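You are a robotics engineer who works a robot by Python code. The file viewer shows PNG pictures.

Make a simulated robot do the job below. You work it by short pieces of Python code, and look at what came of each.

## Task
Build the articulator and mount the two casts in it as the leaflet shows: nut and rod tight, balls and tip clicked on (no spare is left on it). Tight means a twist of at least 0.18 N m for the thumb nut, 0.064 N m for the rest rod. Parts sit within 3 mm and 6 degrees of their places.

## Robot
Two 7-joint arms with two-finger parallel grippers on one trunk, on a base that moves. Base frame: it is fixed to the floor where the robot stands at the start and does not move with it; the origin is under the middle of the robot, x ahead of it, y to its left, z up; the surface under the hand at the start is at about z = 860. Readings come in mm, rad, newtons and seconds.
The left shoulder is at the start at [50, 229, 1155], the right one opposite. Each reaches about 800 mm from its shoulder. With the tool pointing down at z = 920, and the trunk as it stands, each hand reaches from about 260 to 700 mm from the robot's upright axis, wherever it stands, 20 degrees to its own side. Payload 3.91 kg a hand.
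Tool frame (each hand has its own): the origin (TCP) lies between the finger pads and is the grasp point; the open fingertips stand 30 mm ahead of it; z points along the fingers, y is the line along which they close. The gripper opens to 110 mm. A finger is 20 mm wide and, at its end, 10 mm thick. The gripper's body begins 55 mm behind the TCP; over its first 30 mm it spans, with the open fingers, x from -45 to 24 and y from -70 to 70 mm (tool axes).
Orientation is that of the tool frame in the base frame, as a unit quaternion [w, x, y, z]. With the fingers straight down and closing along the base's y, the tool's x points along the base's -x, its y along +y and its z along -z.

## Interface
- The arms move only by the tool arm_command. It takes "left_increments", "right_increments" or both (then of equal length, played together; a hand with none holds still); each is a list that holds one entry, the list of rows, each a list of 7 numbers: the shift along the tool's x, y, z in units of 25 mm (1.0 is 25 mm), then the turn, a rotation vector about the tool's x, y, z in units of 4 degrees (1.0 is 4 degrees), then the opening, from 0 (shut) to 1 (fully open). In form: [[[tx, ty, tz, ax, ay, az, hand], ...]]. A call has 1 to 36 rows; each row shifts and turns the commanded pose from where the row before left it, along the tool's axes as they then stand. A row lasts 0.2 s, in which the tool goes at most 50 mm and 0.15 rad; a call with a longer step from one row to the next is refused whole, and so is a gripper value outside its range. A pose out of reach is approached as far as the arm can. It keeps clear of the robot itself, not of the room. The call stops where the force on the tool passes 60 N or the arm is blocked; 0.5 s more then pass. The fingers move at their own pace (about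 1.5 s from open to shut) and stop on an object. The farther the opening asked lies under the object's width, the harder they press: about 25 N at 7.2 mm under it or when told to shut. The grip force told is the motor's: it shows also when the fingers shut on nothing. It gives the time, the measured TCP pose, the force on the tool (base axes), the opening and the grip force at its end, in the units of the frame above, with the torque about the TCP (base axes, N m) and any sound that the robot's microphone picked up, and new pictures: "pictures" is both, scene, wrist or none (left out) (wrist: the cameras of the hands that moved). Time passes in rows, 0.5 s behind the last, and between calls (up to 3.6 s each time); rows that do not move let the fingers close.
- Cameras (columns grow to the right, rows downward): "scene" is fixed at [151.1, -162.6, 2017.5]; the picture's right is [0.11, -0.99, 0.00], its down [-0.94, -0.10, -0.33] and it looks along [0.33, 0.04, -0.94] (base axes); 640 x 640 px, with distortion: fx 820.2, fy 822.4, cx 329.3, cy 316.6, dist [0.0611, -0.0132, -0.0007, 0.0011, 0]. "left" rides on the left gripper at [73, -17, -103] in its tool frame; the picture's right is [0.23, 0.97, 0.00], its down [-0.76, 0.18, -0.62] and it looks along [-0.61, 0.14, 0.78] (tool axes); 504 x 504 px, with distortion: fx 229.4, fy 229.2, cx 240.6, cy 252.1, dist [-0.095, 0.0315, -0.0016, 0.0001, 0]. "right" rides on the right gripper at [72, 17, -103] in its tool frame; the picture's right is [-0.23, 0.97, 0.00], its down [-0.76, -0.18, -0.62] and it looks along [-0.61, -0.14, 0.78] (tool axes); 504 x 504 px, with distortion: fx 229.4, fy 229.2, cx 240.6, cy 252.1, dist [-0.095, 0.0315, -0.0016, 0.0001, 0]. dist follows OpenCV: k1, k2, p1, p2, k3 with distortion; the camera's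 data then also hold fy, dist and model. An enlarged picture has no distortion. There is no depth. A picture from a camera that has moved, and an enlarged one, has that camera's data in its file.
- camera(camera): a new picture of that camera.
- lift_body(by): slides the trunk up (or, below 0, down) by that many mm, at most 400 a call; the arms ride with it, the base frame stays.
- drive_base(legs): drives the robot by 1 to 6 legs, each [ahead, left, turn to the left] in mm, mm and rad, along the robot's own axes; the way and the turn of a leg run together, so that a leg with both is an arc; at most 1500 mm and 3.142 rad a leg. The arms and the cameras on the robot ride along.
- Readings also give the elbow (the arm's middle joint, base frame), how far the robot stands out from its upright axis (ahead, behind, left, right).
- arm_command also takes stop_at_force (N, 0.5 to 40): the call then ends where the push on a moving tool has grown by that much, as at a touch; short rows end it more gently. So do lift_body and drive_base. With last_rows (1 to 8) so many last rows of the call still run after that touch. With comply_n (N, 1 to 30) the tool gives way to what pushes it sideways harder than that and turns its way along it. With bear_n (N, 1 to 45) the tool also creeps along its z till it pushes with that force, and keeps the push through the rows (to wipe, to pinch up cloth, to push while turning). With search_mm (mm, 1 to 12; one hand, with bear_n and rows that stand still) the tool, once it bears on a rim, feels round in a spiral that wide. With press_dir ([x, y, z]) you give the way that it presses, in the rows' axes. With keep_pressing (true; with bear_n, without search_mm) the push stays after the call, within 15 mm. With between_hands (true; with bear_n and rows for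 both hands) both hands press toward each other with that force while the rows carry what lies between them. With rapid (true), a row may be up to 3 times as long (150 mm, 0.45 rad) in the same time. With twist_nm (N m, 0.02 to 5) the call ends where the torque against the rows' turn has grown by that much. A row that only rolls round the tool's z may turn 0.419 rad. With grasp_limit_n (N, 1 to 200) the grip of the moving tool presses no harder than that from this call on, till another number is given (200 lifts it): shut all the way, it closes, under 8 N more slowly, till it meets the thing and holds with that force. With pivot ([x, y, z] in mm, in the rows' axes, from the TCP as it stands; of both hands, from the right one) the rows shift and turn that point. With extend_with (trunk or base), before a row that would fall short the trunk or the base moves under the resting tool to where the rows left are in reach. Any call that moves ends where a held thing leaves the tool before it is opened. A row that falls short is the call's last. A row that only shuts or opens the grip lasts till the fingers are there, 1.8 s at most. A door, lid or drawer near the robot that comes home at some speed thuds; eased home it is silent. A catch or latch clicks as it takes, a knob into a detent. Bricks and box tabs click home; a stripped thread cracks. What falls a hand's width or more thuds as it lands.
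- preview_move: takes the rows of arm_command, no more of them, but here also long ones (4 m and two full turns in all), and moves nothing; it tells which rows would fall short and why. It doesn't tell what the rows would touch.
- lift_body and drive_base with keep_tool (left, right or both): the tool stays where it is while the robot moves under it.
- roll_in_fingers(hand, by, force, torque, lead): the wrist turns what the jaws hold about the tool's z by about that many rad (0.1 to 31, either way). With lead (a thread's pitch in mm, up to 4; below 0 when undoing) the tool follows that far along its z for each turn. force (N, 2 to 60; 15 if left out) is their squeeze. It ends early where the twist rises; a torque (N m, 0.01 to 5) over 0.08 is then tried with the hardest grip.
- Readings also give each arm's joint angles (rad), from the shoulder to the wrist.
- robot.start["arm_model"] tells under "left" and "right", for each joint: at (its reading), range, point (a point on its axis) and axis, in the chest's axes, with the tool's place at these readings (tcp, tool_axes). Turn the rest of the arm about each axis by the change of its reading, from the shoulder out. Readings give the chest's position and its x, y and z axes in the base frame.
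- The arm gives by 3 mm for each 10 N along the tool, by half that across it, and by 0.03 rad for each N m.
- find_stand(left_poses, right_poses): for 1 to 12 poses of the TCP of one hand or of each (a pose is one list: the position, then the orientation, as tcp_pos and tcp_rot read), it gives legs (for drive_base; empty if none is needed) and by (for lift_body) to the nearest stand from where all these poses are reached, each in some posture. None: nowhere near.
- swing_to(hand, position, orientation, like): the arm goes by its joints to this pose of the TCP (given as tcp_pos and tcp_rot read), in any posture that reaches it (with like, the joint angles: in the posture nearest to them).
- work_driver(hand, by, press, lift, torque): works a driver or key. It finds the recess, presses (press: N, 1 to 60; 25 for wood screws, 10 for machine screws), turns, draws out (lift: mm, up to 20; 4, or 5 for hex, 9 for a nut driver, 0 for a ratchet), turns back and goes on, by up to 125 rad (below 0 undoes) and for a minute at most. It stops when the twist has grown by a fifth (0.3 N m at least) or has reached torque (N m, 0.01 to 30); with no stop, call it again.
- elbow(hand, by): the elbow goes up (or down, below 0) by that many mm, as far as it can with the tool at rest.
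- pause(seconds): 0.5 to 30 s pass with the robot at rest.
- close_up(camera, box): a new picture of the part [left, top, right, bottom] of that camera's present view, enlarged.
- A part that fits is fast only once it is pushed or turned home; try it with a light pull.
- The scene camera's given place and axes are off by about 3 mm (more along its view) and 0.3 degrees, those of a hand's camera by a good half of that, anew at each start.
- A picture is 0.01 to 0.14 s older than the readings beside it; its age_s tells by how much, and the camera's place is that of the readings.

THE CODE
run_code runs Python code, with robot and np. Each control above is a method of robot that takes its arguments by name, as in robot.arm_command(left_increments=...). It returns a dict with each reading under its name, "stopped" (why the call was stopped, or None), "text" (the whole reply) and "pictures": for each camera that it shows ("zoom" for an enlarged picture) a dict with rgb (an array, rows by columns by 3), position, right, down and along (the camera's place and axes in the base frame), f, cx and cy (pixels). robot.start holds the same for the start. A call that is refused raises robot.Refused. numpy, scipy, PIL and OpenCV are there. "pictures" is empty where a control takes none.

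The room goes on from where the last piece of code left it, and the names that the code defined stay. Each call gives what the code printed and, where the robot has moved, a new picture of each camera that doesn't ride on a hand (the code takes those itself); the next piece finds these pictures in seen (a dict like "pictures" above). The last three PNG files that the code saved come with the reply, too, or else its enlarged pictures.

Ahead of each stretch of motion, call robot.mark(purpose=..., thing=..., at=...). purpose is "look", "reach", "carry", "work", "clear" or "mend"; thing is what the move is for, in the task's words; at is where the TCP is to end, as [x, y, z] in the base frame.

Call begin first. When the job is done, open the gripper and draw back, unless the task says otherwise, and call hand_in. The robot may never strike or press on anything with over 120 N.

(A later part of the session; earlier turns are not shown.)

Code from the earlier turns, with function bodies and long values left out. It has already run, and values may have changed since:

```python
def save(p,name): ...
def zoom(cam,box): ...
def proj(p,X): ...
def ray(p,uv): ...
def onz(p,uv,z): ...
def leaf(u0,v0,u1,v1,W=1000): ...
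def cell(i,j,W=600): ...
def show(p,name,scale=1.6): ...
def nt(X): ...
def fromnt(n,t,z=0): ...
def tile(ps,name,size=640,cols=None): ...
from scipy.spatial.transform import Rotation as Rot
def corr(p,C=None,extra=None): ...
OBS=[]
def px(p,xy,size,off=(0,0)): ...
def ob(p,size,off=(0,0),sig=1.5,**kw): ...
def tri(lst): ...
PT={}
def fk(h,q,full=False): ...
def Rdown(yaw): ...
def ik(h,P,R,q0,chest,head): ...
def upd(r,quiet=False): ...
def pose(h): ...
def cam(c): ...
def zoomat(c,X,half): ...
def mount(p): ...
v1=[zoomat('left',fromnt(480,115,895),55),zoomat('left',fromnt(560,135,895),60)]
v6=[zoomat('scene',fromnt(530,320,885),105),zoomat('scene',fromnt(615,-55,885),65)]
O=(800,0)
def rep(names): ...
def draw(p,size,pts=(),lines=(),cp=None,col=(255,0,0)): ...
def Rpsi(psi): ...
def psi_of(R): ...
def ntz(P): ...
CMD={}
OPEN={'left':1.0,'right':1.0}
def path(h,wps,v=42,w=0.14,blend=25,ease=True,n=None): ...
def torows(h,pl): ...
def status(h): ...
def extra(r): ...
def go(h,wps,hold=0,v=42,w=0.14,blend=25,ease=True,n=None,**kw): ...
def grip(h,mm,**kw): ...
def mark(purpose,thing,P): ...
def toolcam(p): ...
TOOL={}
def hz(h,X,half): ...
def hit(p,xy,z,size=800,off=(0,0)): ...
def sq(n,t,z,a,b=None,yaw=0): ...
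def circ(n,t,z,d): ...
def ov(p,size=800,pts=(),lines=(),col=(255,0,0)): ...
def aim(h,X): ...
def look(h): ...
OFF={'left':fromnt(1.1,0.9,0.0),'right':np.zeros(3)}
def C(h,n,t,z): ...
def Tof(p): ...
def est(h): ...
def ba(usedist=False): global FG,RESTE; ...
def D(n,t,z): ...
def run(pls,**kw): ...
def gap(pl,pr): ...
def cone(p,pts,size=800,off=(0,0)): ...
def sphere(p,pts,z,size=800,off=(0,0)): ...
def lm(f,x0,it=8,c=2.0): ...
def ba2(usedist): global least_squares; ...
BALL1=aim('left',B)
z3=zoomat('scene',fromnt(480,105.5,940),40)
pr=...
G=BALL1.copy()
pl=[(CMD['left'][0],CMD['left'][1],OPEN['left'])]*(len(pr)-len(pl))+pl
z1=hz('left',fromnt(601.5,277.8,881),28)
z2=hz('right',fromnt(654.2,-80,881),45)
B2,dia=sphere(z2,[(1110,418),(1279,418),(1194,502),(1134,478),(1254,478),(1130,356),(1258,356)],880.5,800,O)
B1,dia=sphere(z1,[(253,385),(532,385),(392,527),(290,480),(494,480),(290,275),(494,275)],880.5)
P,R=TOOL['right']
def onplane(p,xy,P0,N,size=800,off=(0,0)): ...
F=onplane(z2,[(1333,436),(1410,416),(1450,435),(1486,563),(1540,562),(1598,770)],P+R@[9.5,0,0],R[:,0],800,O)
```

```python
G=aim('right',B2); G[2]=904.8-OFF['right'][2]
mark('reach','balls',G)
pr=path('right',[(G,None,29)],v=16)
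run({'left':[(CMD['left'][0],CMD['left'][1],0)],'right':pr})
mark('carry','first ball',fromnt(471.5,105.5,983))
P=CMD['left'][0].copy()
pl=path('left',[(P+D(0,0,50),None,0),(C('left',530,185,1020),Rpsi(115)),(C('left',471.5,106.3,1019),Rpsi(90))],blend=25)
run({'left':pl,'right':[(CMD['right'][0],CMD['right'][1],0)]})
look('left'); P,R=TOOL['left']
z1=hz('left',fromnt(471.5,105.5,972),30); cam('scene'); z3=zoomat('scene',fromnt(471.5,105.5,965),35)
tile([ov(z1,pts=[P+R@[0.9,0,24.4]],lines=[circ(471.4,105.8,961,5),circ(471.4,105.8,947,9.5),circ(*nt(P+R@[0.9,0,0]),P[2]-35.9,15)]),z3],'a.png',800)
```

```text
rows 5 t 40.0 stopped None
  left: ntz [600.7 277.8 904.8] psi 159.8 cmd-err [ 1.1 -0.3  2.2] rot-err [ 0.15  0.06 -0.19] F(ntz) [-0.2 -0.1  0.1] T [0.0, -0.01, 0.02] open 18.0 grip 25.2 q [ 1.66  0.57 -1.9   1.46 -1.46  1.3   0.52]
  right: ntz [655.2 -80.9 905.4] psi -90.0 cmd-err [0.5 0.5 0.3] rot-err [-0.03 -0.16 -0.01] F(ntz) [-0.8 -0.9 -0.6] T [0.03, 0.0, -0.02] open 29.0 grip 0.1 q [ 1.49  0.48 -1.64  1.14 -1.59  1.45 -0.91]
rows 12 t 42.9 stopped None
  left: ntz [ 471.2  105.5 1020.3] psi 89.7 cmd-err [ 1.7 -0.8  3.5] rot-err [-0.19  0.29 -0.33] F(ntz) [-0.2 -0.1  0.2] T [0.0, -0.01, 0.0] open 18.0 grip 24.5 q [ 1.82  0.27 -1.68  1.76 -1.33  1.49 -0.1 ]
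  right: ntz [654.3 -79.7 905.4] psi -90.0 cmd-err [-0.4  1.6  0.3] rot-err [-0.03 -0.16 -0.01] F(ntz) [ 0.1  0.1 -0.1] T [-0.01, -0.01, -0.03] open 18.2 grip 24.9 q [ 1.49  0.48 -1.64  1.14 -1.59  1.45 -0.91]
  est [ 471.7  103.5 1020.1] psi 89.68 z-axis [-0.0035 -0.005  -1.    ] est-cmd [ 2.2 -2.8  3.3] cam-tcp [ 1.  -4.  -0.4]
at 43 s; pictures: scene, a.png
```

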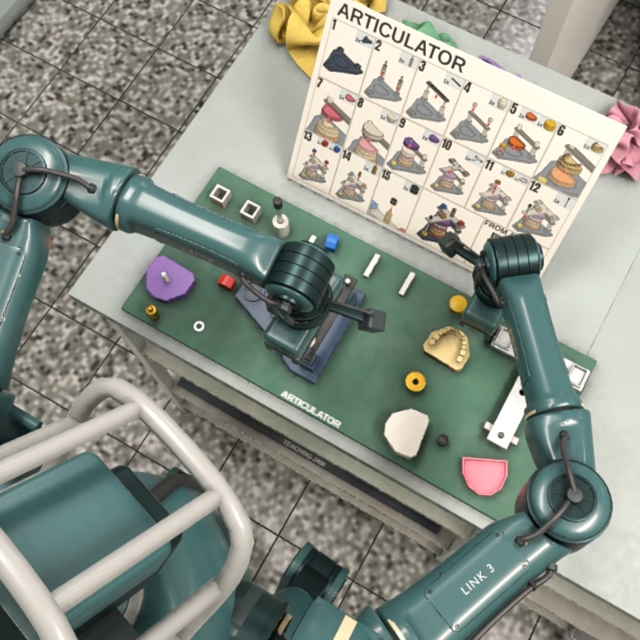

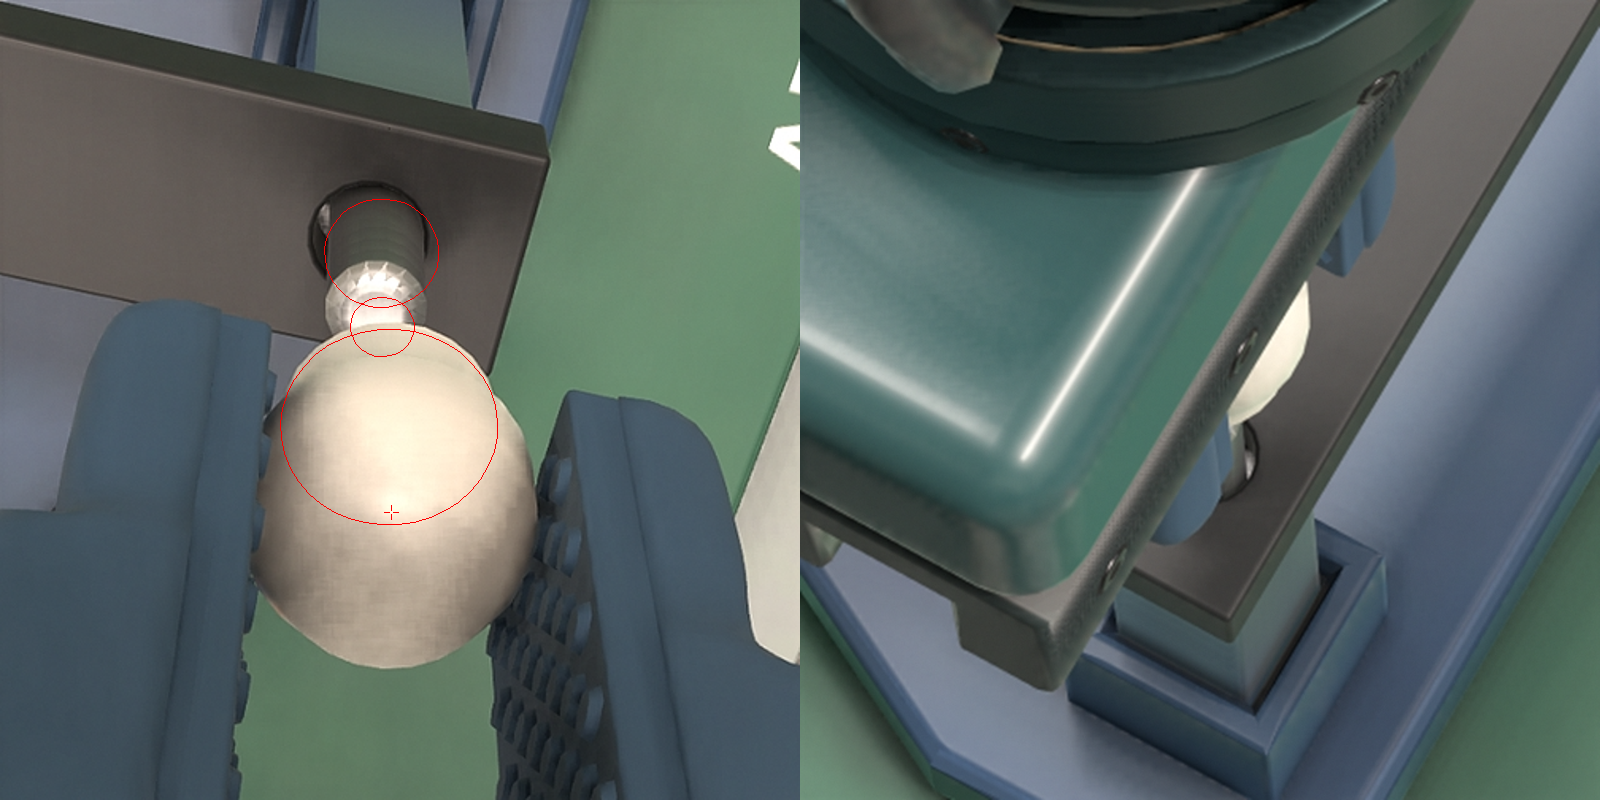

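```python
GIV={'left':np.array([72.6,-17.2,-103.3]),'right':np.array([72.1,17.0,-103.4])}
def reT(p):
    p.pop('T',None); p['T']=Tof(p)
for p_ in {id(o[1]):o[1] for o in OBS if o[1]['cam']!='scene'}.values(): reT(p_)
ba2(True); rep(['sB_mm','sB_pp','sBb_mm','sA_mm','sA_pp','washer','h1b_mm','barL','q2_mm','p2','ball1','ball2','ring'])
reT(z1); TOOL['left']=z1['T']; P,R=TOOL['left']; print(ntz(P))
zp=PT['sBb_mm'][2]+79.8
pin=hit(z1,(376,313),zp); print('pin',ntz(pin).round(1),'hole',nt(hit(z1,(368,237),zp-14.3)).round(1))
c0,ax,an=cone(z1,[(392,668),(538,520),(251,540),(290,625),(492,623),(520,440)]); 
for dia in(19.5,20): 
    B=c0+ax*dia/2/np.sin(an); print(dia,ntz(B).round(1),(R.T@(B-P)).round(1))
B=c0+ax*((P[2]-24.4-c0[2])/ax[2]); print('ball',ntz(B).round(1))
sk=hit(z1,[(385,323),(293,372),(491,381),(330,336),(450,335)],P[2]-35.9); print(nt(sk).round(1))
```

```text
outlier h2_pm left2 [-3.1 -0.2]
scene [ 1.1 -2.1 -6.1 -0.9 -7.9  4.5] [1.7 1.8 1.1 1.6 1.4 1. ] 
left [  71.   -16.8 -100.8] [-1.5  0.3 -0.9] [0.4 0.3 0.6 1.5 1.3 1. ] 
right [  71.1   17.1 -101.9] [-0.8  0.4 -0.7] [0.4 0.3 0.7 1.9 1.5 1.2] 
finger [ 9.7 56.3 29.7] rms 0.62
  left0 [-0.3  0.1  0. ] [-0.2  0.  -0.1];  left15 [-0.2  0.1  0.3] [ 0.1 -0.   0.2];  left2 [-0.1  0.2 -0. ] [ 0.5 -0.3 -0.4];  left6 [ 0.1  0.4 -0.2] [ 0.  -0.   0.1];  right0 [0.3 0.2 0.2] [ 0.1 -0.6  0.6];  right15 [ 0.6 -1.4  0. ] [-0.2  0.   0. ];  right2 [-0.2 -0.1 -0.4] [ 0.   0.7 -0.4];
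sB_mm [460.5  94.2] 902.5 | sB_pp [482.8 116.8] 902.3 | sBb_mm [460.4  94.2] 882.7 | sA_mm [570.4  94.5] 902.6 | sA_pp [592.7 116.6] 902.6 | washer [443.2 279.3] 870.5 | h1b_mm [626.1 349.4] 870.3 | barL [651.5 126.1] 887.1 | q2_mm [630.6 299.5] 926.4 | p2 [637.1 305.7] 949.8 | ball1 [601.5 278. ] 881.9 | ball2 [654.2 -80. ] 882.0 | ring [525.9 233.3] 888.3 | 
[ 471.65225225  104.6680361  1020.39798491]
pin [472.2 105.2 962.5] hole [472.9 105.1]
19.5 [471.  105.5 993.4] [-1.   0.6 27. ]
20 [470.5 107.3 990.1] [-2.8  1.  30.3]
ball [471.3 104.  996. ]
[[473.7  95.9]
 [479.  100.8]
 [465.7  98.4]
 [477.1  97.6]
 [469.2  95.8]]
at 43 s; pictures: none, as the robot has not moved
```

```python
MAT=870.3
P=CMD['left'][0].copy()
mark('work','first ball',fromnt(472,105.3,982))
pl=path('left',[(P+D(0.9,2.0,-10),),(P+D(0.9,2.0,-44),)],v=4,blend=1)
r=run({'left':pl},stop_at_force=16)
print(r['text'].split('\n')[-3:])
```

```text
rows 13 t 46.1 stopped stopped in row 13 (left hand): the force on the tool changed by as much as was asked; the commanded pose now lies on the row's line, as far along as the tool got
  >> heard: snap
  left: ntz [471.6 108.9 985.8] psi 89.7 cmd-err [1.2 0.6 5. ] rot-err [-0.86  0.26 -0.26] F(ntz) [ 0.3 -1.1  3.1] T [-0.08, 0.04, 0.01] open 18.0 grip 25.0 q [ 1.76  0.29 -1.72  1.79 -1.41  1.43 -0.09]
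['chest axes: [[0.9145, -0.4045, 0.0002], [0.4045, 0.9145, 0.0002], [-0.0003, -0.0001, 1.0]]', 'heard: snap', "stopped in row 13 (left hand): the force on the tool changed by as much as was asked; the commanded pose now lies on the row's line, as far along as the tool got"]
at 46 s; pictures: scene
```

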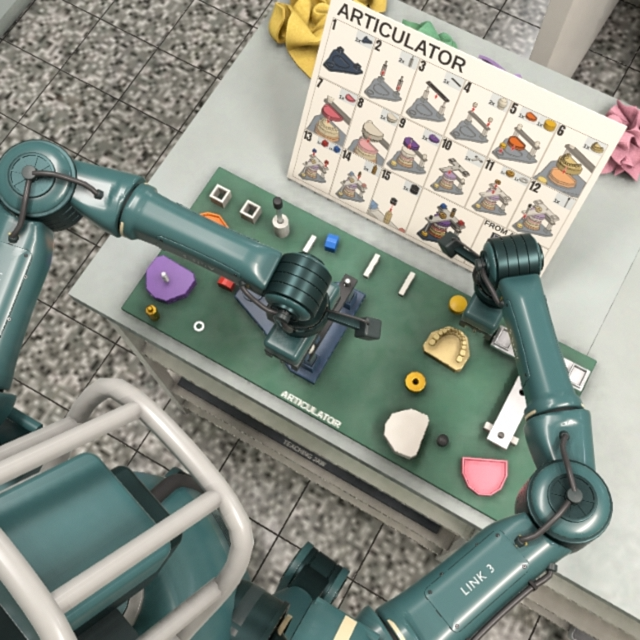

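```python
look('left'); P,R=TOOL['left']
z1=hz('left',fromnt(471.5,105.5,950),30); cam('scene'); z3=zoomat('scene',fromnt(471.5,105.5,945),35)
tile([ov(z1,pts=[P+R@[0.9,0,23]],lines=[circ(472.2,105.2,948.2,15.5),sq(471.6,105.5,902.5,22.4)]),z3],'a.png',800)
```

```text
est [472.1 108.3 985.3] psi 89.76 z-axis [ 0.0011 -0.0153 -0.9999] est-cmd [ 1.7 -0.   4.5] cam-tcp [ 0.9 -1.3 -0.9]
at 46 s; pictures: a.png
```

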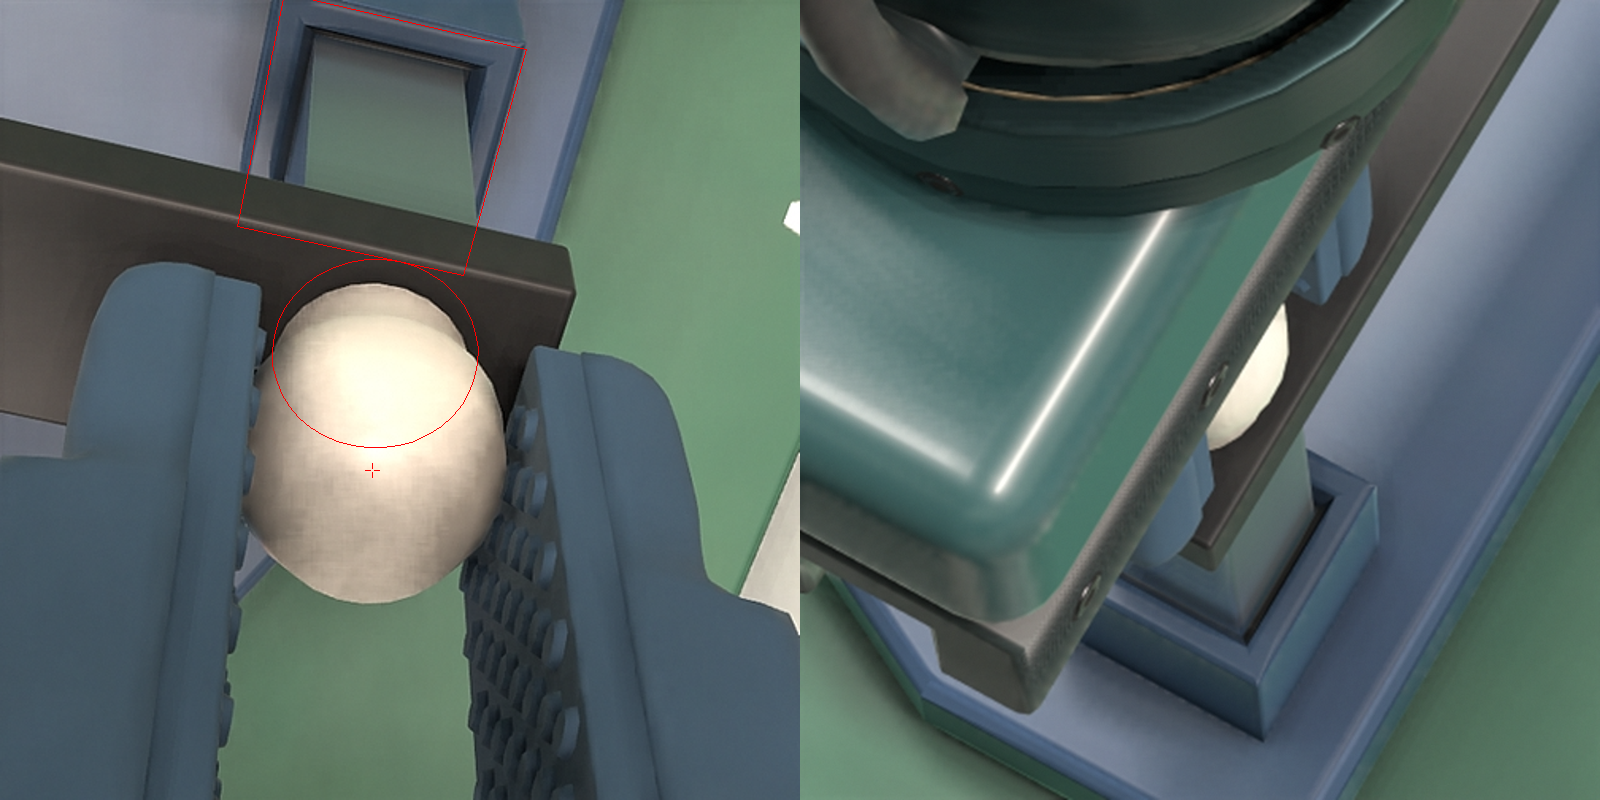

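```python
CMD['left'][0][2]=985.4-OFF['left'][2]
P=CMD['left'][0].copy()
mark('work','first ball',fromnt(472,106.5,988))
go('left',[(P+D(0,-1.5,3.5),)],v=2,hold=1)
look('left'); z2=hz('left',fromnt(471.5,105.5,950),30); cam('scene'); z4=zoomat('scene',fromnt(471.5,105.5,945),35)
tile([ov(z2,lines=[circ(472.2,105.2,948.2,15.5),sq(471.6,105.5,902.5,22.4)]),z4],'a.png',800)
```

```text
rows 5 t 47.1 stopped None
  left: ntz [471.1 108.3 987.4] psi 89.8 cmd-err [0.7 1.5 0.7] rot-err [-0.13  0.19 -0.17] F(ntz) [ 0.6 -0.9 -1.1] T [-0.03, -0.03, -0.02] open 18.0 grip 24.7 q [ 1.77  0.28 -1.72  1.78 -1.4   1.44 -0.09]
  est [471.7 107.9 987.2] psi 89.82 z-axis [-0.0017 -0.0037 -1.    ] est-cmd [1.3 1.1 0.5] cam-tcp [ 1.3 -0.8 -0.4]
at 47 s; pictures: scene, a.png
```

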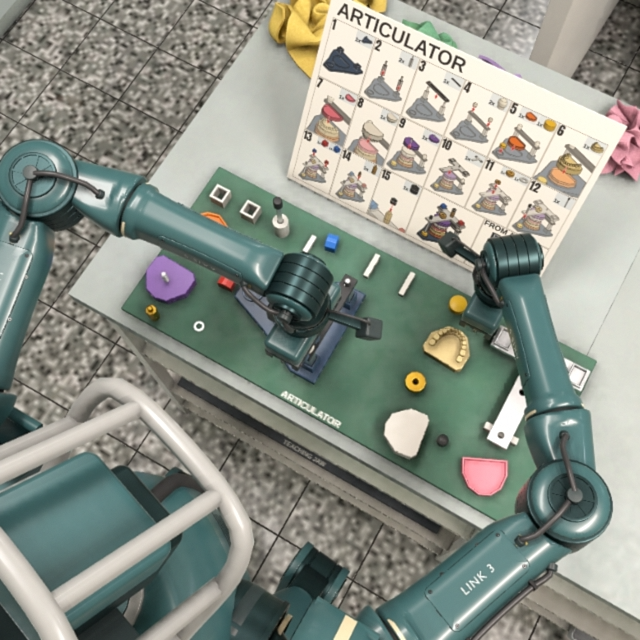

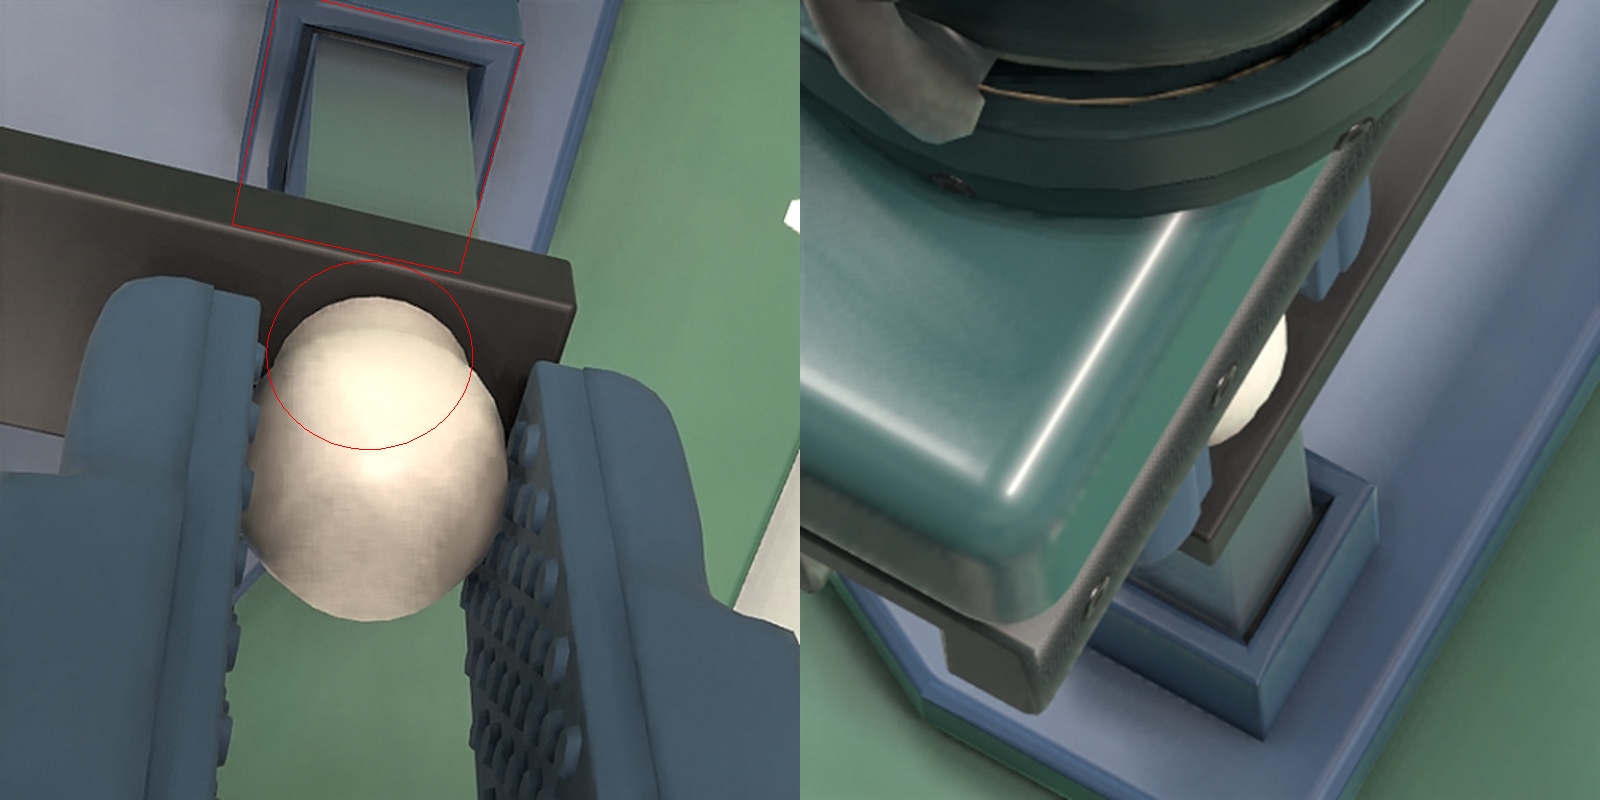

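```python
def hitv(p,xy,z,size=800,off=(0,0)):
    "like hit, with the rest's pose correction from the adjustment"
    q=dict(p); e=RESTE.get(p.get('rest',p['cam']+'0'))
    if p['cam']!='scene' and e is not None: q['T']=(p['T'][0]+e[:3],Rot.from_rotvec(e[3:]/1000).as_matrix()@p['T'][1])
    return hit(q,xy,z,size,off)
print('rim L4 L3 L2',nt(hitv(v1[0],[(474,443),(546,378),(715,430)],886.7)).round(1).ravel(),'R4 R3 R2 R1',nt(hitv(v1[1],[(1175,351),(1227,435),(1391,478),(1565,391)],886.7,800,O)).round(1).ravel())
print('rim in  ',nt(hitv(v1[0],[(489,460),(550,406),(706,455)],882.7)).round(1).ravel(),nt(hitv(v1[1],[(1197,342),(1239,414),(1390,454),(1549,372)],882.7,800,O)).round(1).ravel())
OR=nt(hit(v6[0],[(416,115),(345,129),(275,208),(268,297),(299,327),(506,331),(539,302),(542,212),(484,130)],PT['oF'][2])); print(OR.round(1).ravel(),PT['oF'][2])
def dframe(V):
    "V: F,L1,L2,L3,L4,R4,R3,R2,R1 -> back-edge middle, front angle, local coordinates"
    V=np.array(V); lat=sum(V[i]-V[9-i] for i in(1,2,3,4)); lat/=np.linalg.norm(lat); fw=np.array([lat[1],-lat[0]]); o=(V[4]+V[5])/2
    o=o+lat*((V-o)@lat).mean()
    return o,np.degrees(np.arctan2(fw[1],fw[0])),np.stack([(V-o)@fw,(V-o)@lat],1)
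o,an,loc=dframe(OR); print(o.round(1),round(an,1),loc.round(1).ravel()); ORL=loc
def uv2(a): return np.array([np.cos(np.radians(a)),np.sin(np.radians(a))])
Go=o+24*uv2(an); ANo=an
P=CMD['left'][0].copy()
mark('work','first ball',fromnt(471.6,106,985.3))
go('left',[(P+D(0,-2.2,-2.2),)],v=3)
mark('clear','first ball',fromnt(471.6,106,1015))
grip('left',32)
P=CMD['left'][0].copy()
pl=path('left',[(P+D(0,0,34),),(C('left',520,260,1020),Rpsi(50),92),(C('left',*Go,1010),Rpsi(an)),(C('left',*Go,950),)],blend=16)
Pr=CMD['right'][0].copy()
pr=path('right',[(Pr+D(0,0,50),None,0),(C('right',620,15,1020),Rpsi(-70)),(C('right',581.6,105.6,1019),Rpsi(-55))],blend=25,n=len(pl)+1)
print(gap(pl,pr)); assert gap(pl,pr)>85
mark('carry','second ball',fromnt(581.6,105.6,985))
run({'left':pl,'right':pr})
look('left'); look('right'); P,R=TOOL['right']
z1=hz('right',fromnt(581.5,105.5,972),30); z2=hz('left',fromnt(*(o+30*uv2(an)),886),55)
def dpoly(o,an,loc,z): 
    V=o+loc[:,:1]*uv2(an)+loc[:,1:]*uv2(an+90); V=np.vstack([V,V[:1]]); return np.array([fromnt(*v,z) for v in V])
tile([ov(z1,pts=[P+R@[0,0,23]],lines=[circ(581.6,105.6,962.5,5),circ(581.6,105.6,948.5,9.5),circ(*nt(P),P[2]-34.6,15)]),ov(z2,lines=[dpoly(o,an,loc,PT['oF'][2])])],'a.png',800)
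```

```text
rim L4 L3 L2 [498.  129.3 487.6 139.6 487.5 167.7] R4 R3 R2 R1 [555.7 129.8 565.7 139.8 565.7 168.2 546.7 194.1]
rim in   [499.4 131.6 490.5 140.5 490.6 166.9] [554.1 132.7 562.8 141.1 562.8 167.3 545.1 191. ]
[602.5 361.2 589.6 375.7 560.7 379.4 538.  366.9 534.7 355.  560.5 306.6 571.9 303.4 594.6 316.5 607.6 342.9] 886.6264864558777
[547.3 331.3] 28.2 [ 62.8   0.3  58.3  19.1  34.6  36.    8.6  35.8   0.1  26.9  -0.1 -28.    8.4 -36.2  34.7 -35.4  58.6 -18.3]
rows 3 t 47.9 stopped None
  left: ntz [471.5 106.6 984.6] psi 89.8 cmd-err [1.1 2.  0.1] rot-err [ 0.1   0.06 -0.17] F(ntz) [0.2 1.2 0.3] T [0.12, -0.03, -0.02] open 18.0 grip 24.9 q [ 1.77  0.27 -1.72  1.77 -1.4   1.44 -0.09]
rows 1 t 48.4 stopped None
  >> left_mean force: [0.46, 0.48, -0.21]
  left: ntz [471.6 103.3 986. ] psi 89.8 cmd-err [ 1.2 -1.3  1.5] rot-err [ 0.06 -0.1  -0.17] F(ntz) [-0.1 -0.2  0.4] T [0.02, 0.03, 0.0] open 32.1 grip 0.0 q [ 1.77  0.26 -1.72  1.77 -1.4   1.44 -0.09]
143
rows 13 t 51.5 stopped None
  left: ntz [567.2 343.5 948.7] psi 28.2 cmd-err [0.7 0.9 0.9] rot-err [-0.23 -0.01 -0.03] F(ntz) [-0.  -0.2  1. ] T [-0.01, 0.0, -0.01] open 92.1 grip 0.0 q [ 1.64  0.83 -1.71  1.66 -1.53  1.47 -1.81]
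  right: ntz [ 582.2  105.5 1019.1] psi -54.9 cmd-err [ 0.3 -0.1 -0.2] rot-err [ 0.02 -0.16  0.11] F(ntz) [-0.4  0.5  0.8] T [0.0, 0.02, 0.01] open 18.2 grip 25.1 q [ 1.67  0.17 -1.53  1.28 -1.49  1.65 -1.07]
  est [568.1 343.6 948.1] psi 28.22 z-axis [ 0.0019 -0.0022 -1.    ] est-cmd [1.7 0.9 0.3] cam-tcp [ 1.9  0.1 -1.2]
  est [ 582.   105.4 1019.7] psi -54.91 z-axis [ 0.0008  0.0021 -1.    ] est-cmd [ 0.1 -0.2  0.4] cam-tcp [-0.5 -0.2  1.3]
at 51 s; pictures: scene, a.png
```

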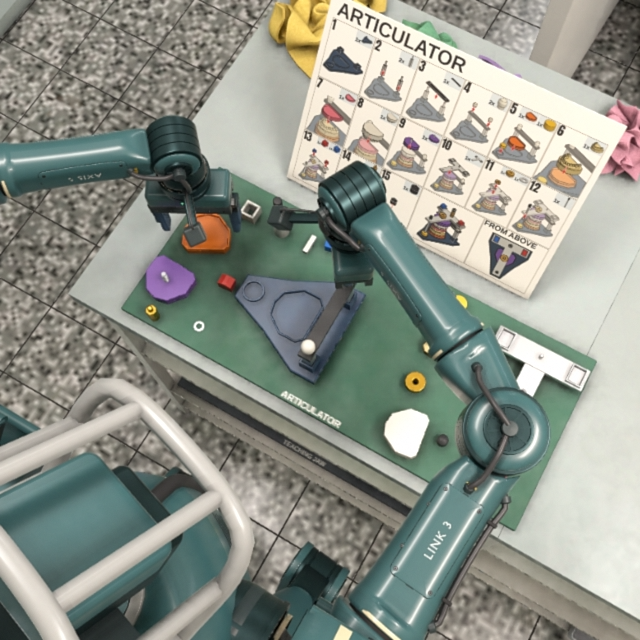

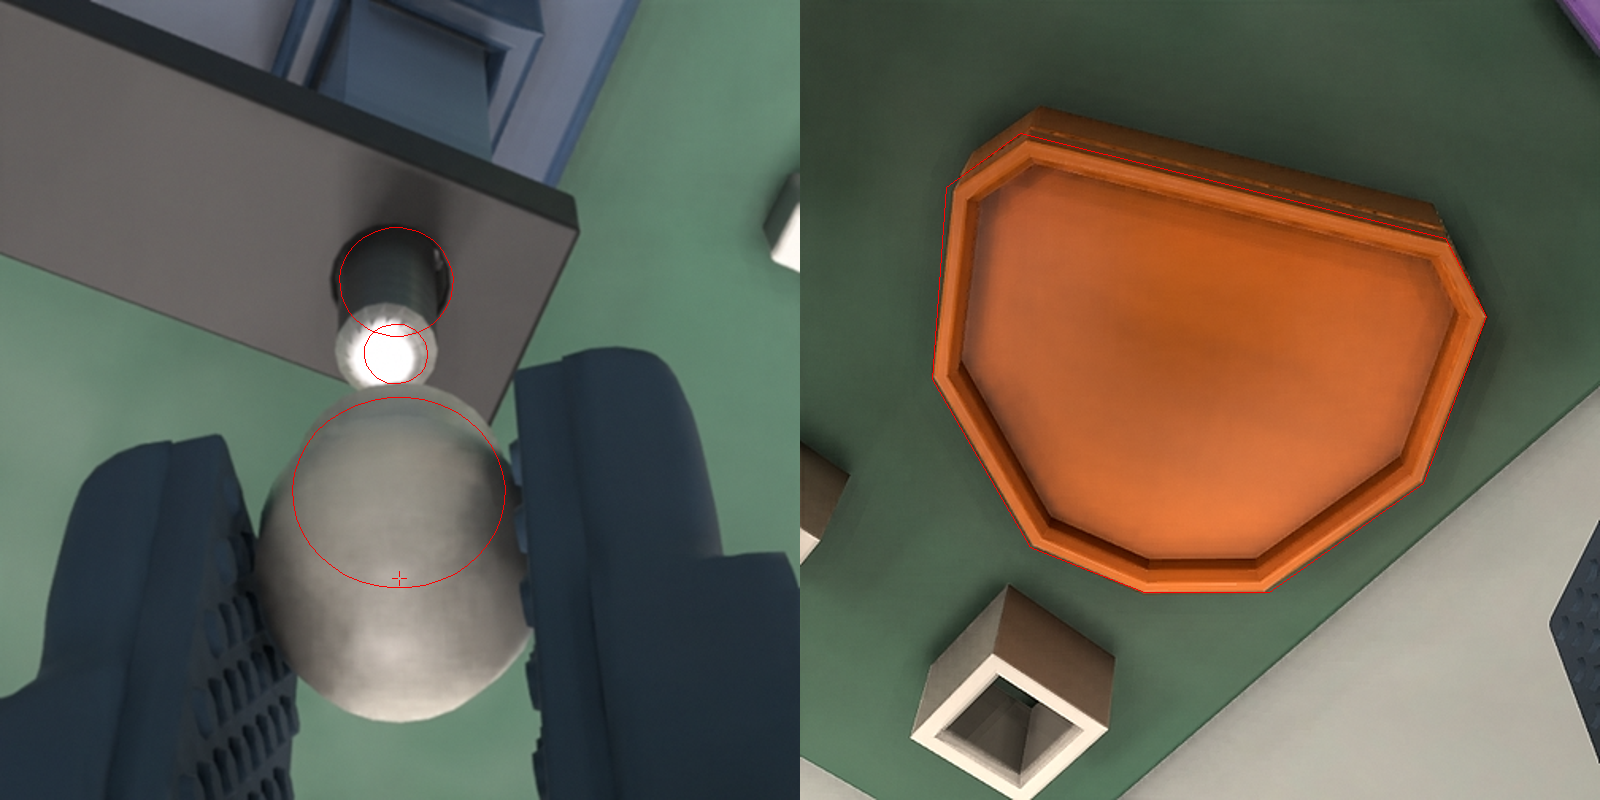

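```python
P,R=TOOL['right']
pin=hit(z1,(386,355),962.5); c0,ax,an_=cone(z1,[(398,722),(255,580),(300,683),(500,680),(262,510),(530,630)]); B=c0+ax*((P[2]-23.3-c0[2])/ax[2])
print(ntz(pin).round(1),ntz(B).round(1),(R.T@(B-P)).round(1),2*np.linalg.norm(B-c0)*np.sin(an_))
d=nt(pin-B); print(d)
A=nt(hit(z2,[(1145,593),(1262,590),(1421,481),(1486,317),(1447,241),(1028,140),(953,192),(934,377),(1031,544)],PT['oF'][2],800,O)); o,an,loc=dframe(A); print(o.round(1),round(an,1),loc.round(1).ravel()); ORL=loc
GO=aim('left',fromnt(*(o+24*uv2(an)),MAT+6+30)); PSO=psi_of(CMD['left'][1])+an-psi_of(TOOL['left'][1])
P=CMD['right'][0].copy()
mark('work','second ball',fromnt(581.6,105.6,985))
r=go('right',[(P+D(d[0],d[1],-10),),(P+D(d[0],d[1],-41),)],v=4,blend=1,stop_at_force=14)
```

```text
[580.9 105.2 962.5] [581.8 105.5 996.4] [ 0.2 -0.1 23.3] 19.358813543970808
[-0.93988584 -0.2935964 ]
[547.6 331.5] 28.3 [ 62.4   0.2  57.7  17.8  33.8  35.5   8.3  35.7  -0.   27.1   0.  -27.1   8.3 -35.4  33.8 -35.3  57.6 -18.4]
rows 12 t 54.1 stopped None
  >> heard: snap
  right: ntz [581.3 104.9 984.1] psi -54.9 cmd-err [ 0.3 -0.4  5.8] rot-err [-0.06 -0.25  0.11] F(ntz) [-0.2 -0.7 12. ] T [-0.06, 0.1, 0.0] open 18.2 grip 25.4 q [ 1.61  0.18 -1.57  1.3  -1.54  1.59 -1.06]
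at 54 s; pictures: scene
```

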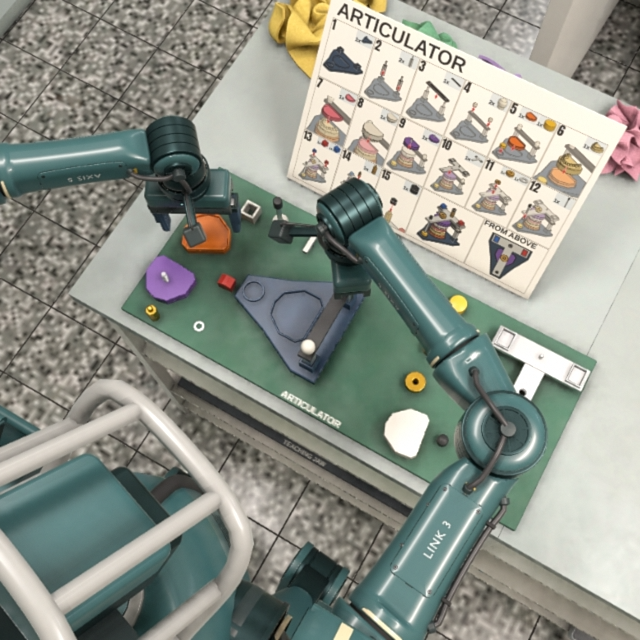

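```python
look('right'); z1=hz('right',fromnt(581.5,105.5,950),30)
P=CMD['right'][0].copy()
mark('work','second ball',fromnt(581.3,105.3,987.5))
go('right',[(P+D(0,0,9),)],v=4,hold=1)
look('right'); z2=hz('right',fromnt(581.5,105.5,950),30)
tile([ov(z_,640,lines=[sq(581.6,105.5,902.5,22.4)]) for z_ in(z1,z2)],'a.png',640)
```

```text
est [580.7 104.5 984.5] psi -54.94 z-axis [ 0.0029  0.0001 -1.    ] est-cmd [-0.2 -0.8  6.2] cam-tcp [-1.1 -0.8  0.9]
rows 5 t 55.2 stopped None
  right: ntz [580.9 106.7 986.4] psi -54.9 cmd-err [-0.   1.4 -0.9] rot-err [-0.07 -0.09  0.11] F(ntz) [ 0.2 -0.1 -0.8] T [-0.08, -0.03, 0.03] open 18.2 grip 25.1 q [ 1.62  0.18 -1.57  1.3  -1.53  1.6  -1.06]
  est [580.3 106.1 986.4] psi -54.89 z-axis [ 0.0012 -0.0008 -1.    ] est-cmd [-0.6  0.8 -0.9] cam-tcp [-1.2 -1.1  0.1]
at 55 s; pictures: scene, a.png
```

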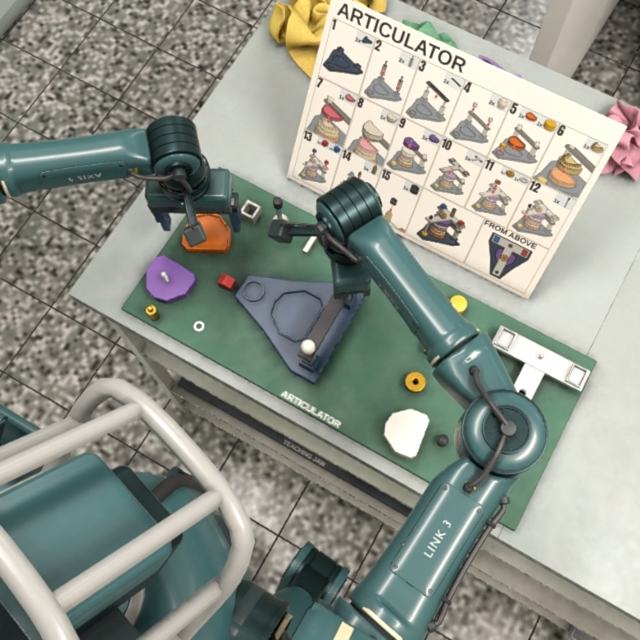

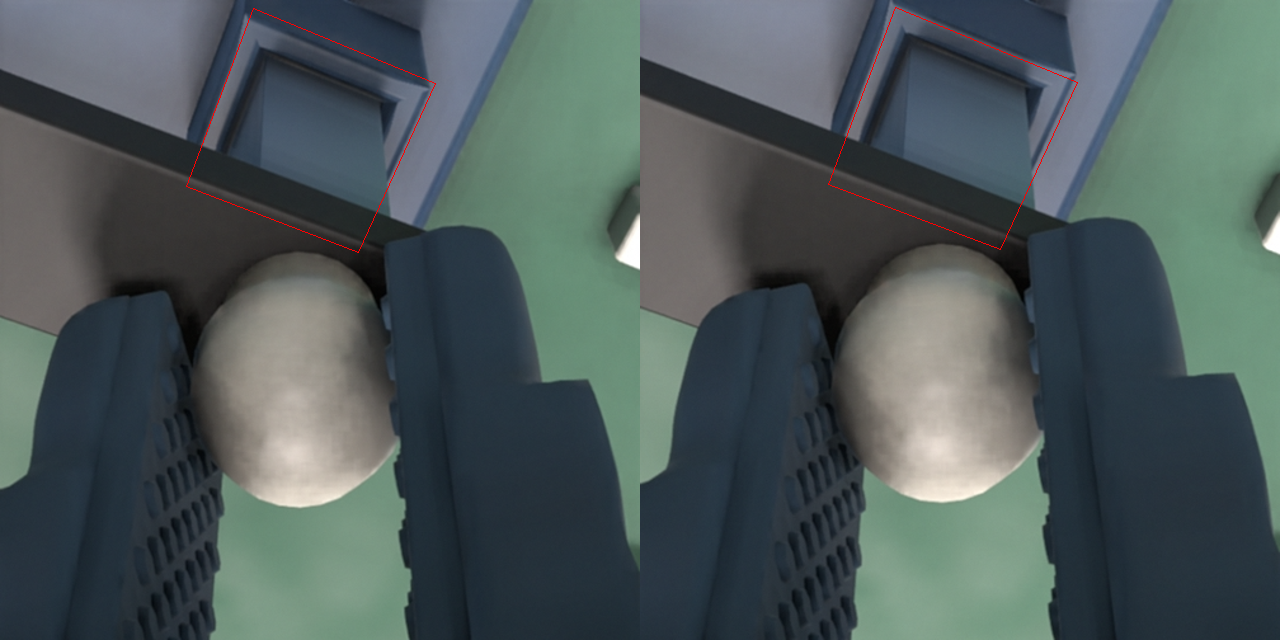

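```python
P=CMD['right'][0].copy()
mark('clear','second ball',fromnt(581.3,105.3,1015))
go('right',[(P+D(0.2,-0.3,-2.8),)],v=3)
grip('right',34)
P=CMD['right'][0].copy()
pr=path('right',[(P+D(0,0,34),),(C('right',657.8,-40.4,1010),Rpsi(-88),40),(C('right',657.8,-40.4,945),Rpsi(-90))],blend=16)
OFF['left']=D(1.6,0.4,1.0)
GO[2]=MAT+6+30-OFF['left'][2]
pl=path('left',[(GO,Rpsi(PSO),88)],v=14)
pl=[(CMD['left'][0],CMD['left'][1],OPEN['left'])]*(len(pr)-len(pl))+pl
mark('reach','lower plate',GO+OFF['left'])
run({'left':pl,'right':pr})
grip('left',0)
look('left'); look('right'); P,R=TOOL['left']
z1=hz('left',P+R@[0,0,22],50); z2=hz('right',fromnt(657.8,-40.4,883),32); cam('scene'); z3=zoomat('scene',fromnt(526,160,900),100)
tile([ov(z1,lines=[dpoly(nt(P)-24*uv2(psi_of(R)),psi_of(R),ORL,886.6)]),ov(z2,lines=[circ(657.8,-40.4,882.8,26)])],'a.png',800); tile([z3],'b.png',1000)
```

```text
rows 3 t 55.9 stopped None
  right: ntz [580.5 105.2 984.3] psi -54.9 cmd-err [-0.7  0.2 -0.2] rot-err [0.   0.   0.11] F(ntz) [1.1 0.3 0.6] T [-0.02, -0.01, -0.02] open 18.2 grip 25.2 q [ 1.61  0.18 -1.57  1.3  -1.53  1.59 -1.06]
rows 1 t 56.7 stopped None
  >> right_mean force: [0.4, -0.04, 0.17]
  right: ntz [580.9 106.9 982.8] psi -54.9 cmd-err [-0.3  1.9 -1.7] rot-err [0.   0.   0.11] F(ntz) [ 0.3 -0.1 -0.1] T [0.01, -0.03, 0.04] open 34.2 grip 0.0 q [ 1.61  0.18 -1.57  1.3  -1.53  1.59 -1.06]
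rows 8 t 58.7 stopped None
  left: ntz [566.8 342.5 904.9] psi 28.2 cmd-err [-0.3  0.6 -0.4] rot-err [-0.23 -0.01 -0.08] F(ntz) [ 0.2 -0.  -0.5] T [-0.02, 0.02, -0.01] open 88.3 grip 0.2 q [ 1.56  0.81 -1.75  1.64 -1.6   1.38 -1.81]
  right: ntz [658.9 -40.2 943.4] psi -90.2 cmd-err [ 0.8  0.2 -1.9] rot-err [ 0.03  0.16 -0.17] F(ntz) [0.1 0.8 0.5] T [0.0, 0.01, 0.0] open 40.0 grip 0.1 q [ 1.55  0.39 -1.61  1.1  -1.57  1.52 -0.86]
rows 1 t 59.7 stopped None
  >> left_mean force: [-0.07, 0.3, 0.15]
  left: ntz [566.7 342.5 905. ] psi 28.2 cmd-err [-0.4  0.5 -0.3] rot-err [-0.22 -0.12 -0.08] F(ntz) [0.9 0.2 0.1] T [-0.03, -0.01, -0.01] open 70.4 grip 25.0 q [ 1.56  0.81 -1.75  1.64 -1.6   1.38 -1.81]
  est [567.7 342.2 905.5] psi 28.18 z-axis [ 0.0029 -0.0022 -1.    ] est-cmd [0.7 0.3 0.2] cam-tcp [ 2.  -0.5  1.1]
  est [658.5 -40.  944.3] psi -90.09 z-axis [-0.0029 -0.0007 -1.    ] est-cmd [ 0.4  0.4 -1. ] cam-tcp [-0.4  0.   1.1]
at 60 s; pictures: scene, a.png, b.png
```

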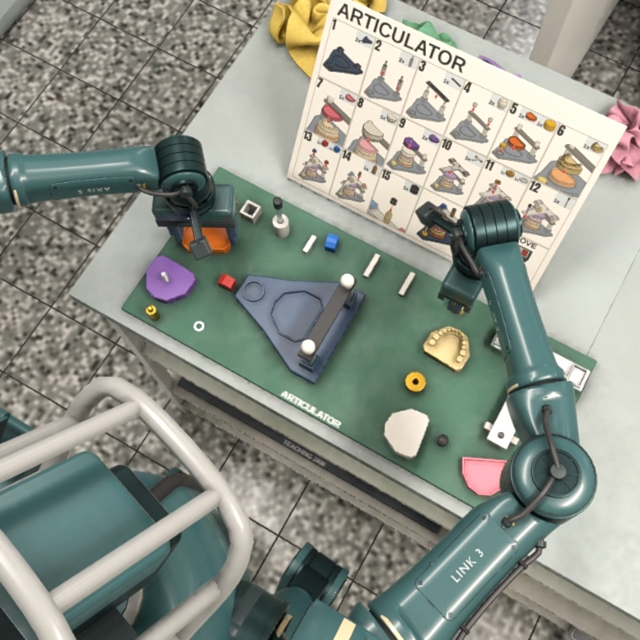

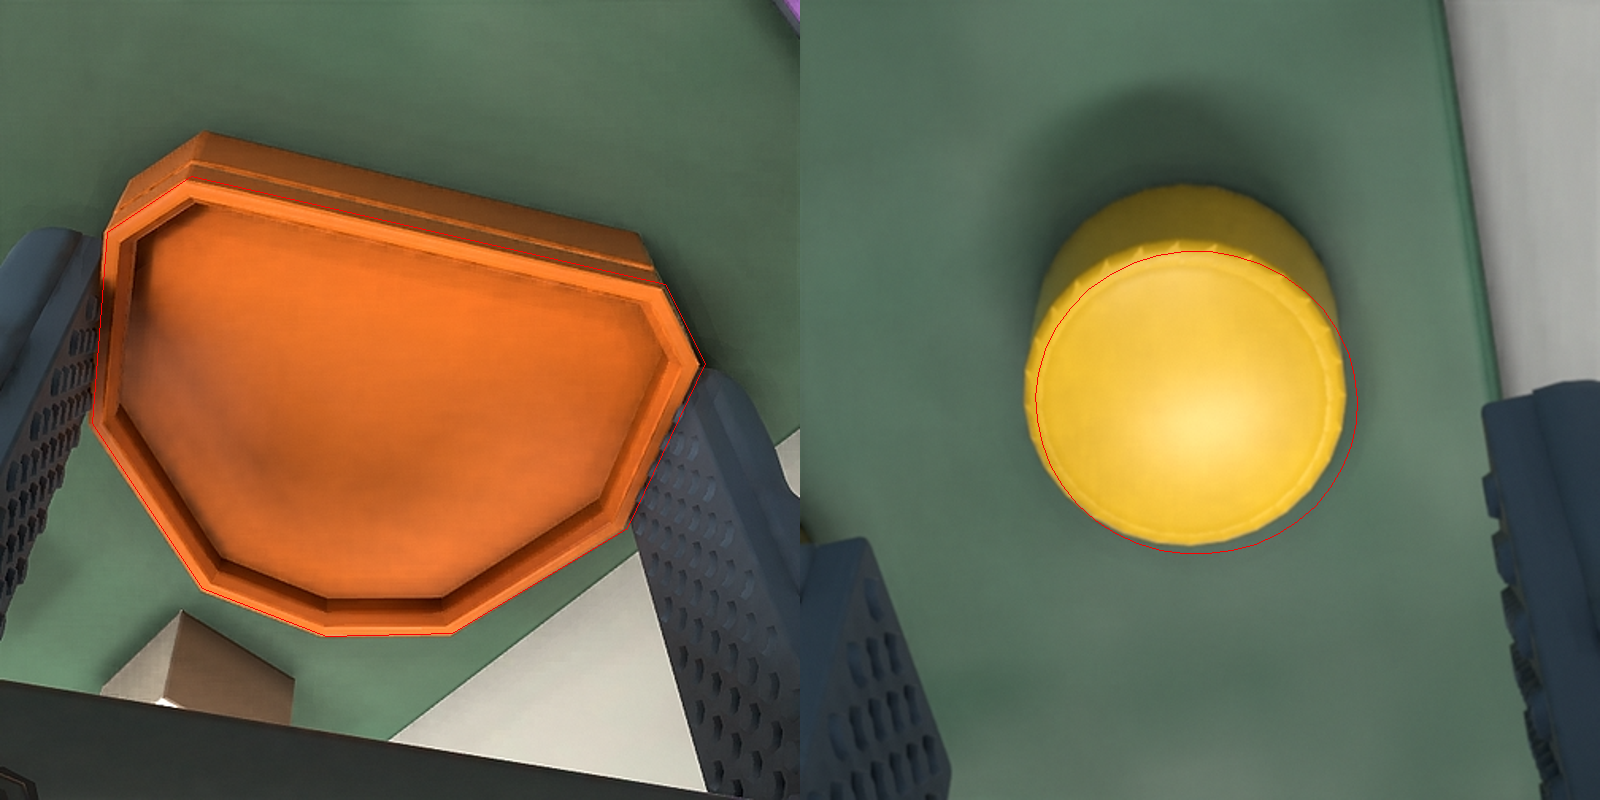

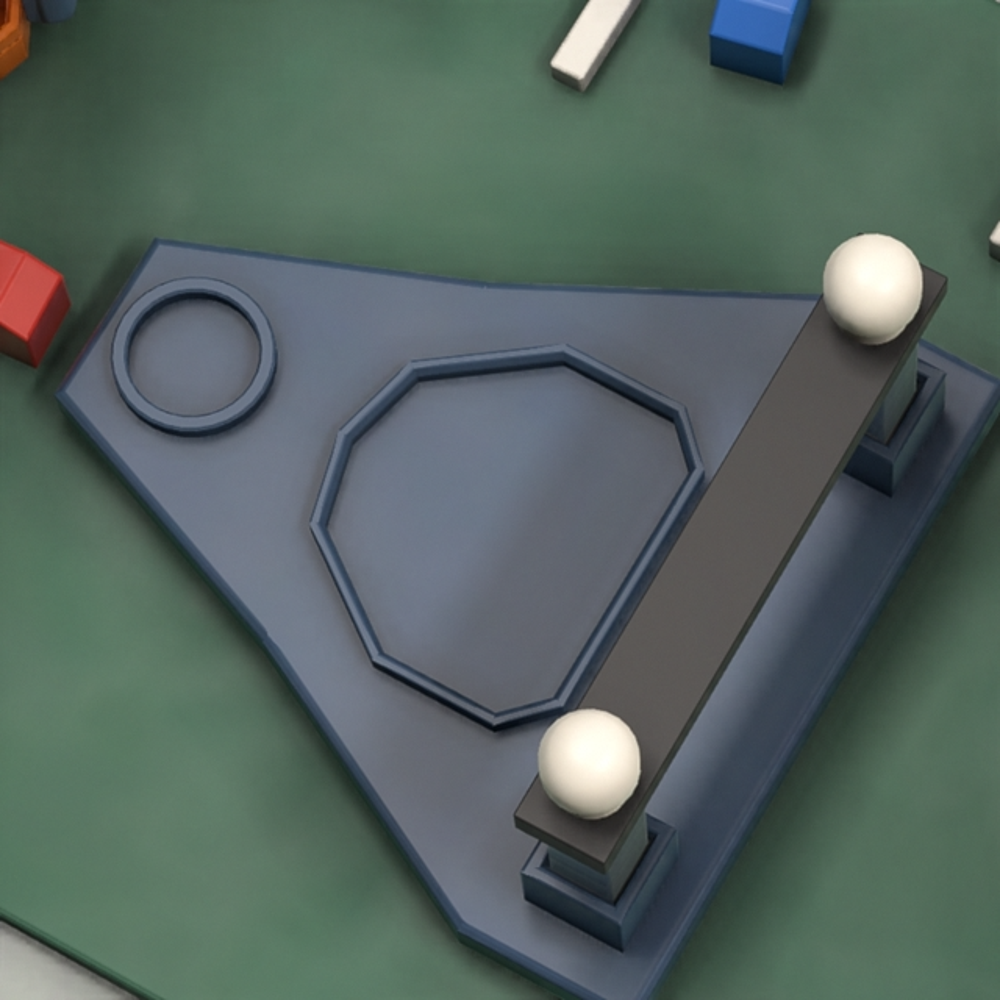

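```python
A=nt(hit(z3,[(337,432),(310,523),(372,658),(494,724),(566,706),(704,472),(682,406),(566,344),(411,361)],886.7,1000)); oR,anR,RIM=dframe(A); print(oR.round(1),round(anR,1),RIM.round(1).ravel()); RING=nt(hit(z3,(194,354),886.7,1000)); print(RING.round(1),nt(hit(z3,[(112,354),(276,354),(128,354),(260,354)],886.7,1000)).round(1).ravel())
print('balls',[ (ntz(b_).round(1),round(d_,1)) for b_,d_ in [sphere(z3,[(538,764),(641,764),(590,709),(590,818)],961.5,1000),sphere(z3,[(823,288),(923,288),(873,233),(873,344)],961.5,1000)]])
def cfit(A):
    A=np.array(A); M=np.c_[2*A,np.ones(len(A))]; s=np.linalg.lstsq(M,(A**2).sum(1),rcond=None)[0]; return s[:2],2*np.sqrt(s[2]+s[:2]@s[:2])
cy,dy=cfit(nt(hit(z2,[(1025,395),(1346,395),(1185,546),(1185,243),(1072,503),(1300,500)],882.3,800,O))); print('yellow',cy.round(1),dy)
GY=aim('right',fromnt(*cy,0)); GY[2]=MAT+5.5+30-(-0.6)
TO=oR+[0,(RIM[0,0]-ORL[0,0])/2+24]; print(TO)
P=CMD['left'][0].copy()
pl=path('left',[(P+D(0,0,36),None,0),(C('left',*(TO+[4,45]),945),Rpsi(80)),(C('left',*TO,940),Rpsi(90)),(C('left',*TO,928),)],blend=18)
pr=path('right',[(GY,None,38)],v=12)
mark('carry','lower plate',fromnt(*TO,917.7))
run({'left':pl,'right':pr})
look('left'); P,R=TOOL['left']
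z1=hz('left',fromnt(526.5,180,895),62); cam('scene'); z3=zoomat('scene',fromnt(526,160,900),60)
L=[dpoly(oR,anR,RIM,886.7),circ(*RING,886.7,33.5)]
tile([ov(z1,lines=L+[dpoly(nt(P)-24*uv2(psi_of(R)),psi_of(R),ORL,P[2]-18.8)]),z3],'a.png',800)
```

```text
[526.9 129.5] 90.3 [ 69.9   0.3  64.7  20.   39.1  38.8  10.6  38.9  -0.1  28.6   0.1 -28.4  11.1 -38.8  38.6 -39.1  64.5 -20.4]
[526.6 233.8] [518.4 248.4 534.8 219.1 520.  245.6 533.2 221.9]
balls [(array([471.3, 105.3, 961.5]), np.float64(19.8)), (array([580.8, 105.5, 961.5]), np.float64(20.3))]
yellow [657.  -39.7] 25.96185851978565
[526.94305169 157.2382996 ]
rows 11 t 62.4 stopped None
  left: ntz [525.7 157.4 927.9] psi 89.7 cmd-err [0.4 0.6 0.9] rot-err [-0.38  0.16 -0.33] F(ntz) [-0.4 -0.7 -0.4] T [-0.02, 0.01, 0.0] open 70.4 grip 24.9 q [ 1.62  0.39 -1.74  1.67 -1.54  1.41 -0.3 ]
  right: ntz [656.9 -39.3 905.5] psi -90.1 cmd-err [ 0.3  0.8 -0.9] rot-err [ 0.    0.   -0.07] F(ntz) [ 0.1  1.2 -0.1] T [-0.02, 0.01, 0.0] open 38.0 grip 0.1 q [ 1.5   0.38 -1.65  1.09 -1.58  1.45 -0.86]
  est [526.1 156.5 927.5] psi 89.67 z-axis [-0.0005 -0.0067 -1.    ] est-cmd [ 0.7 -0.3  0.5] cam-tcp [ 0.6 -1.8 -0.9]
at 62 s; pictures: scene, a.png
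```

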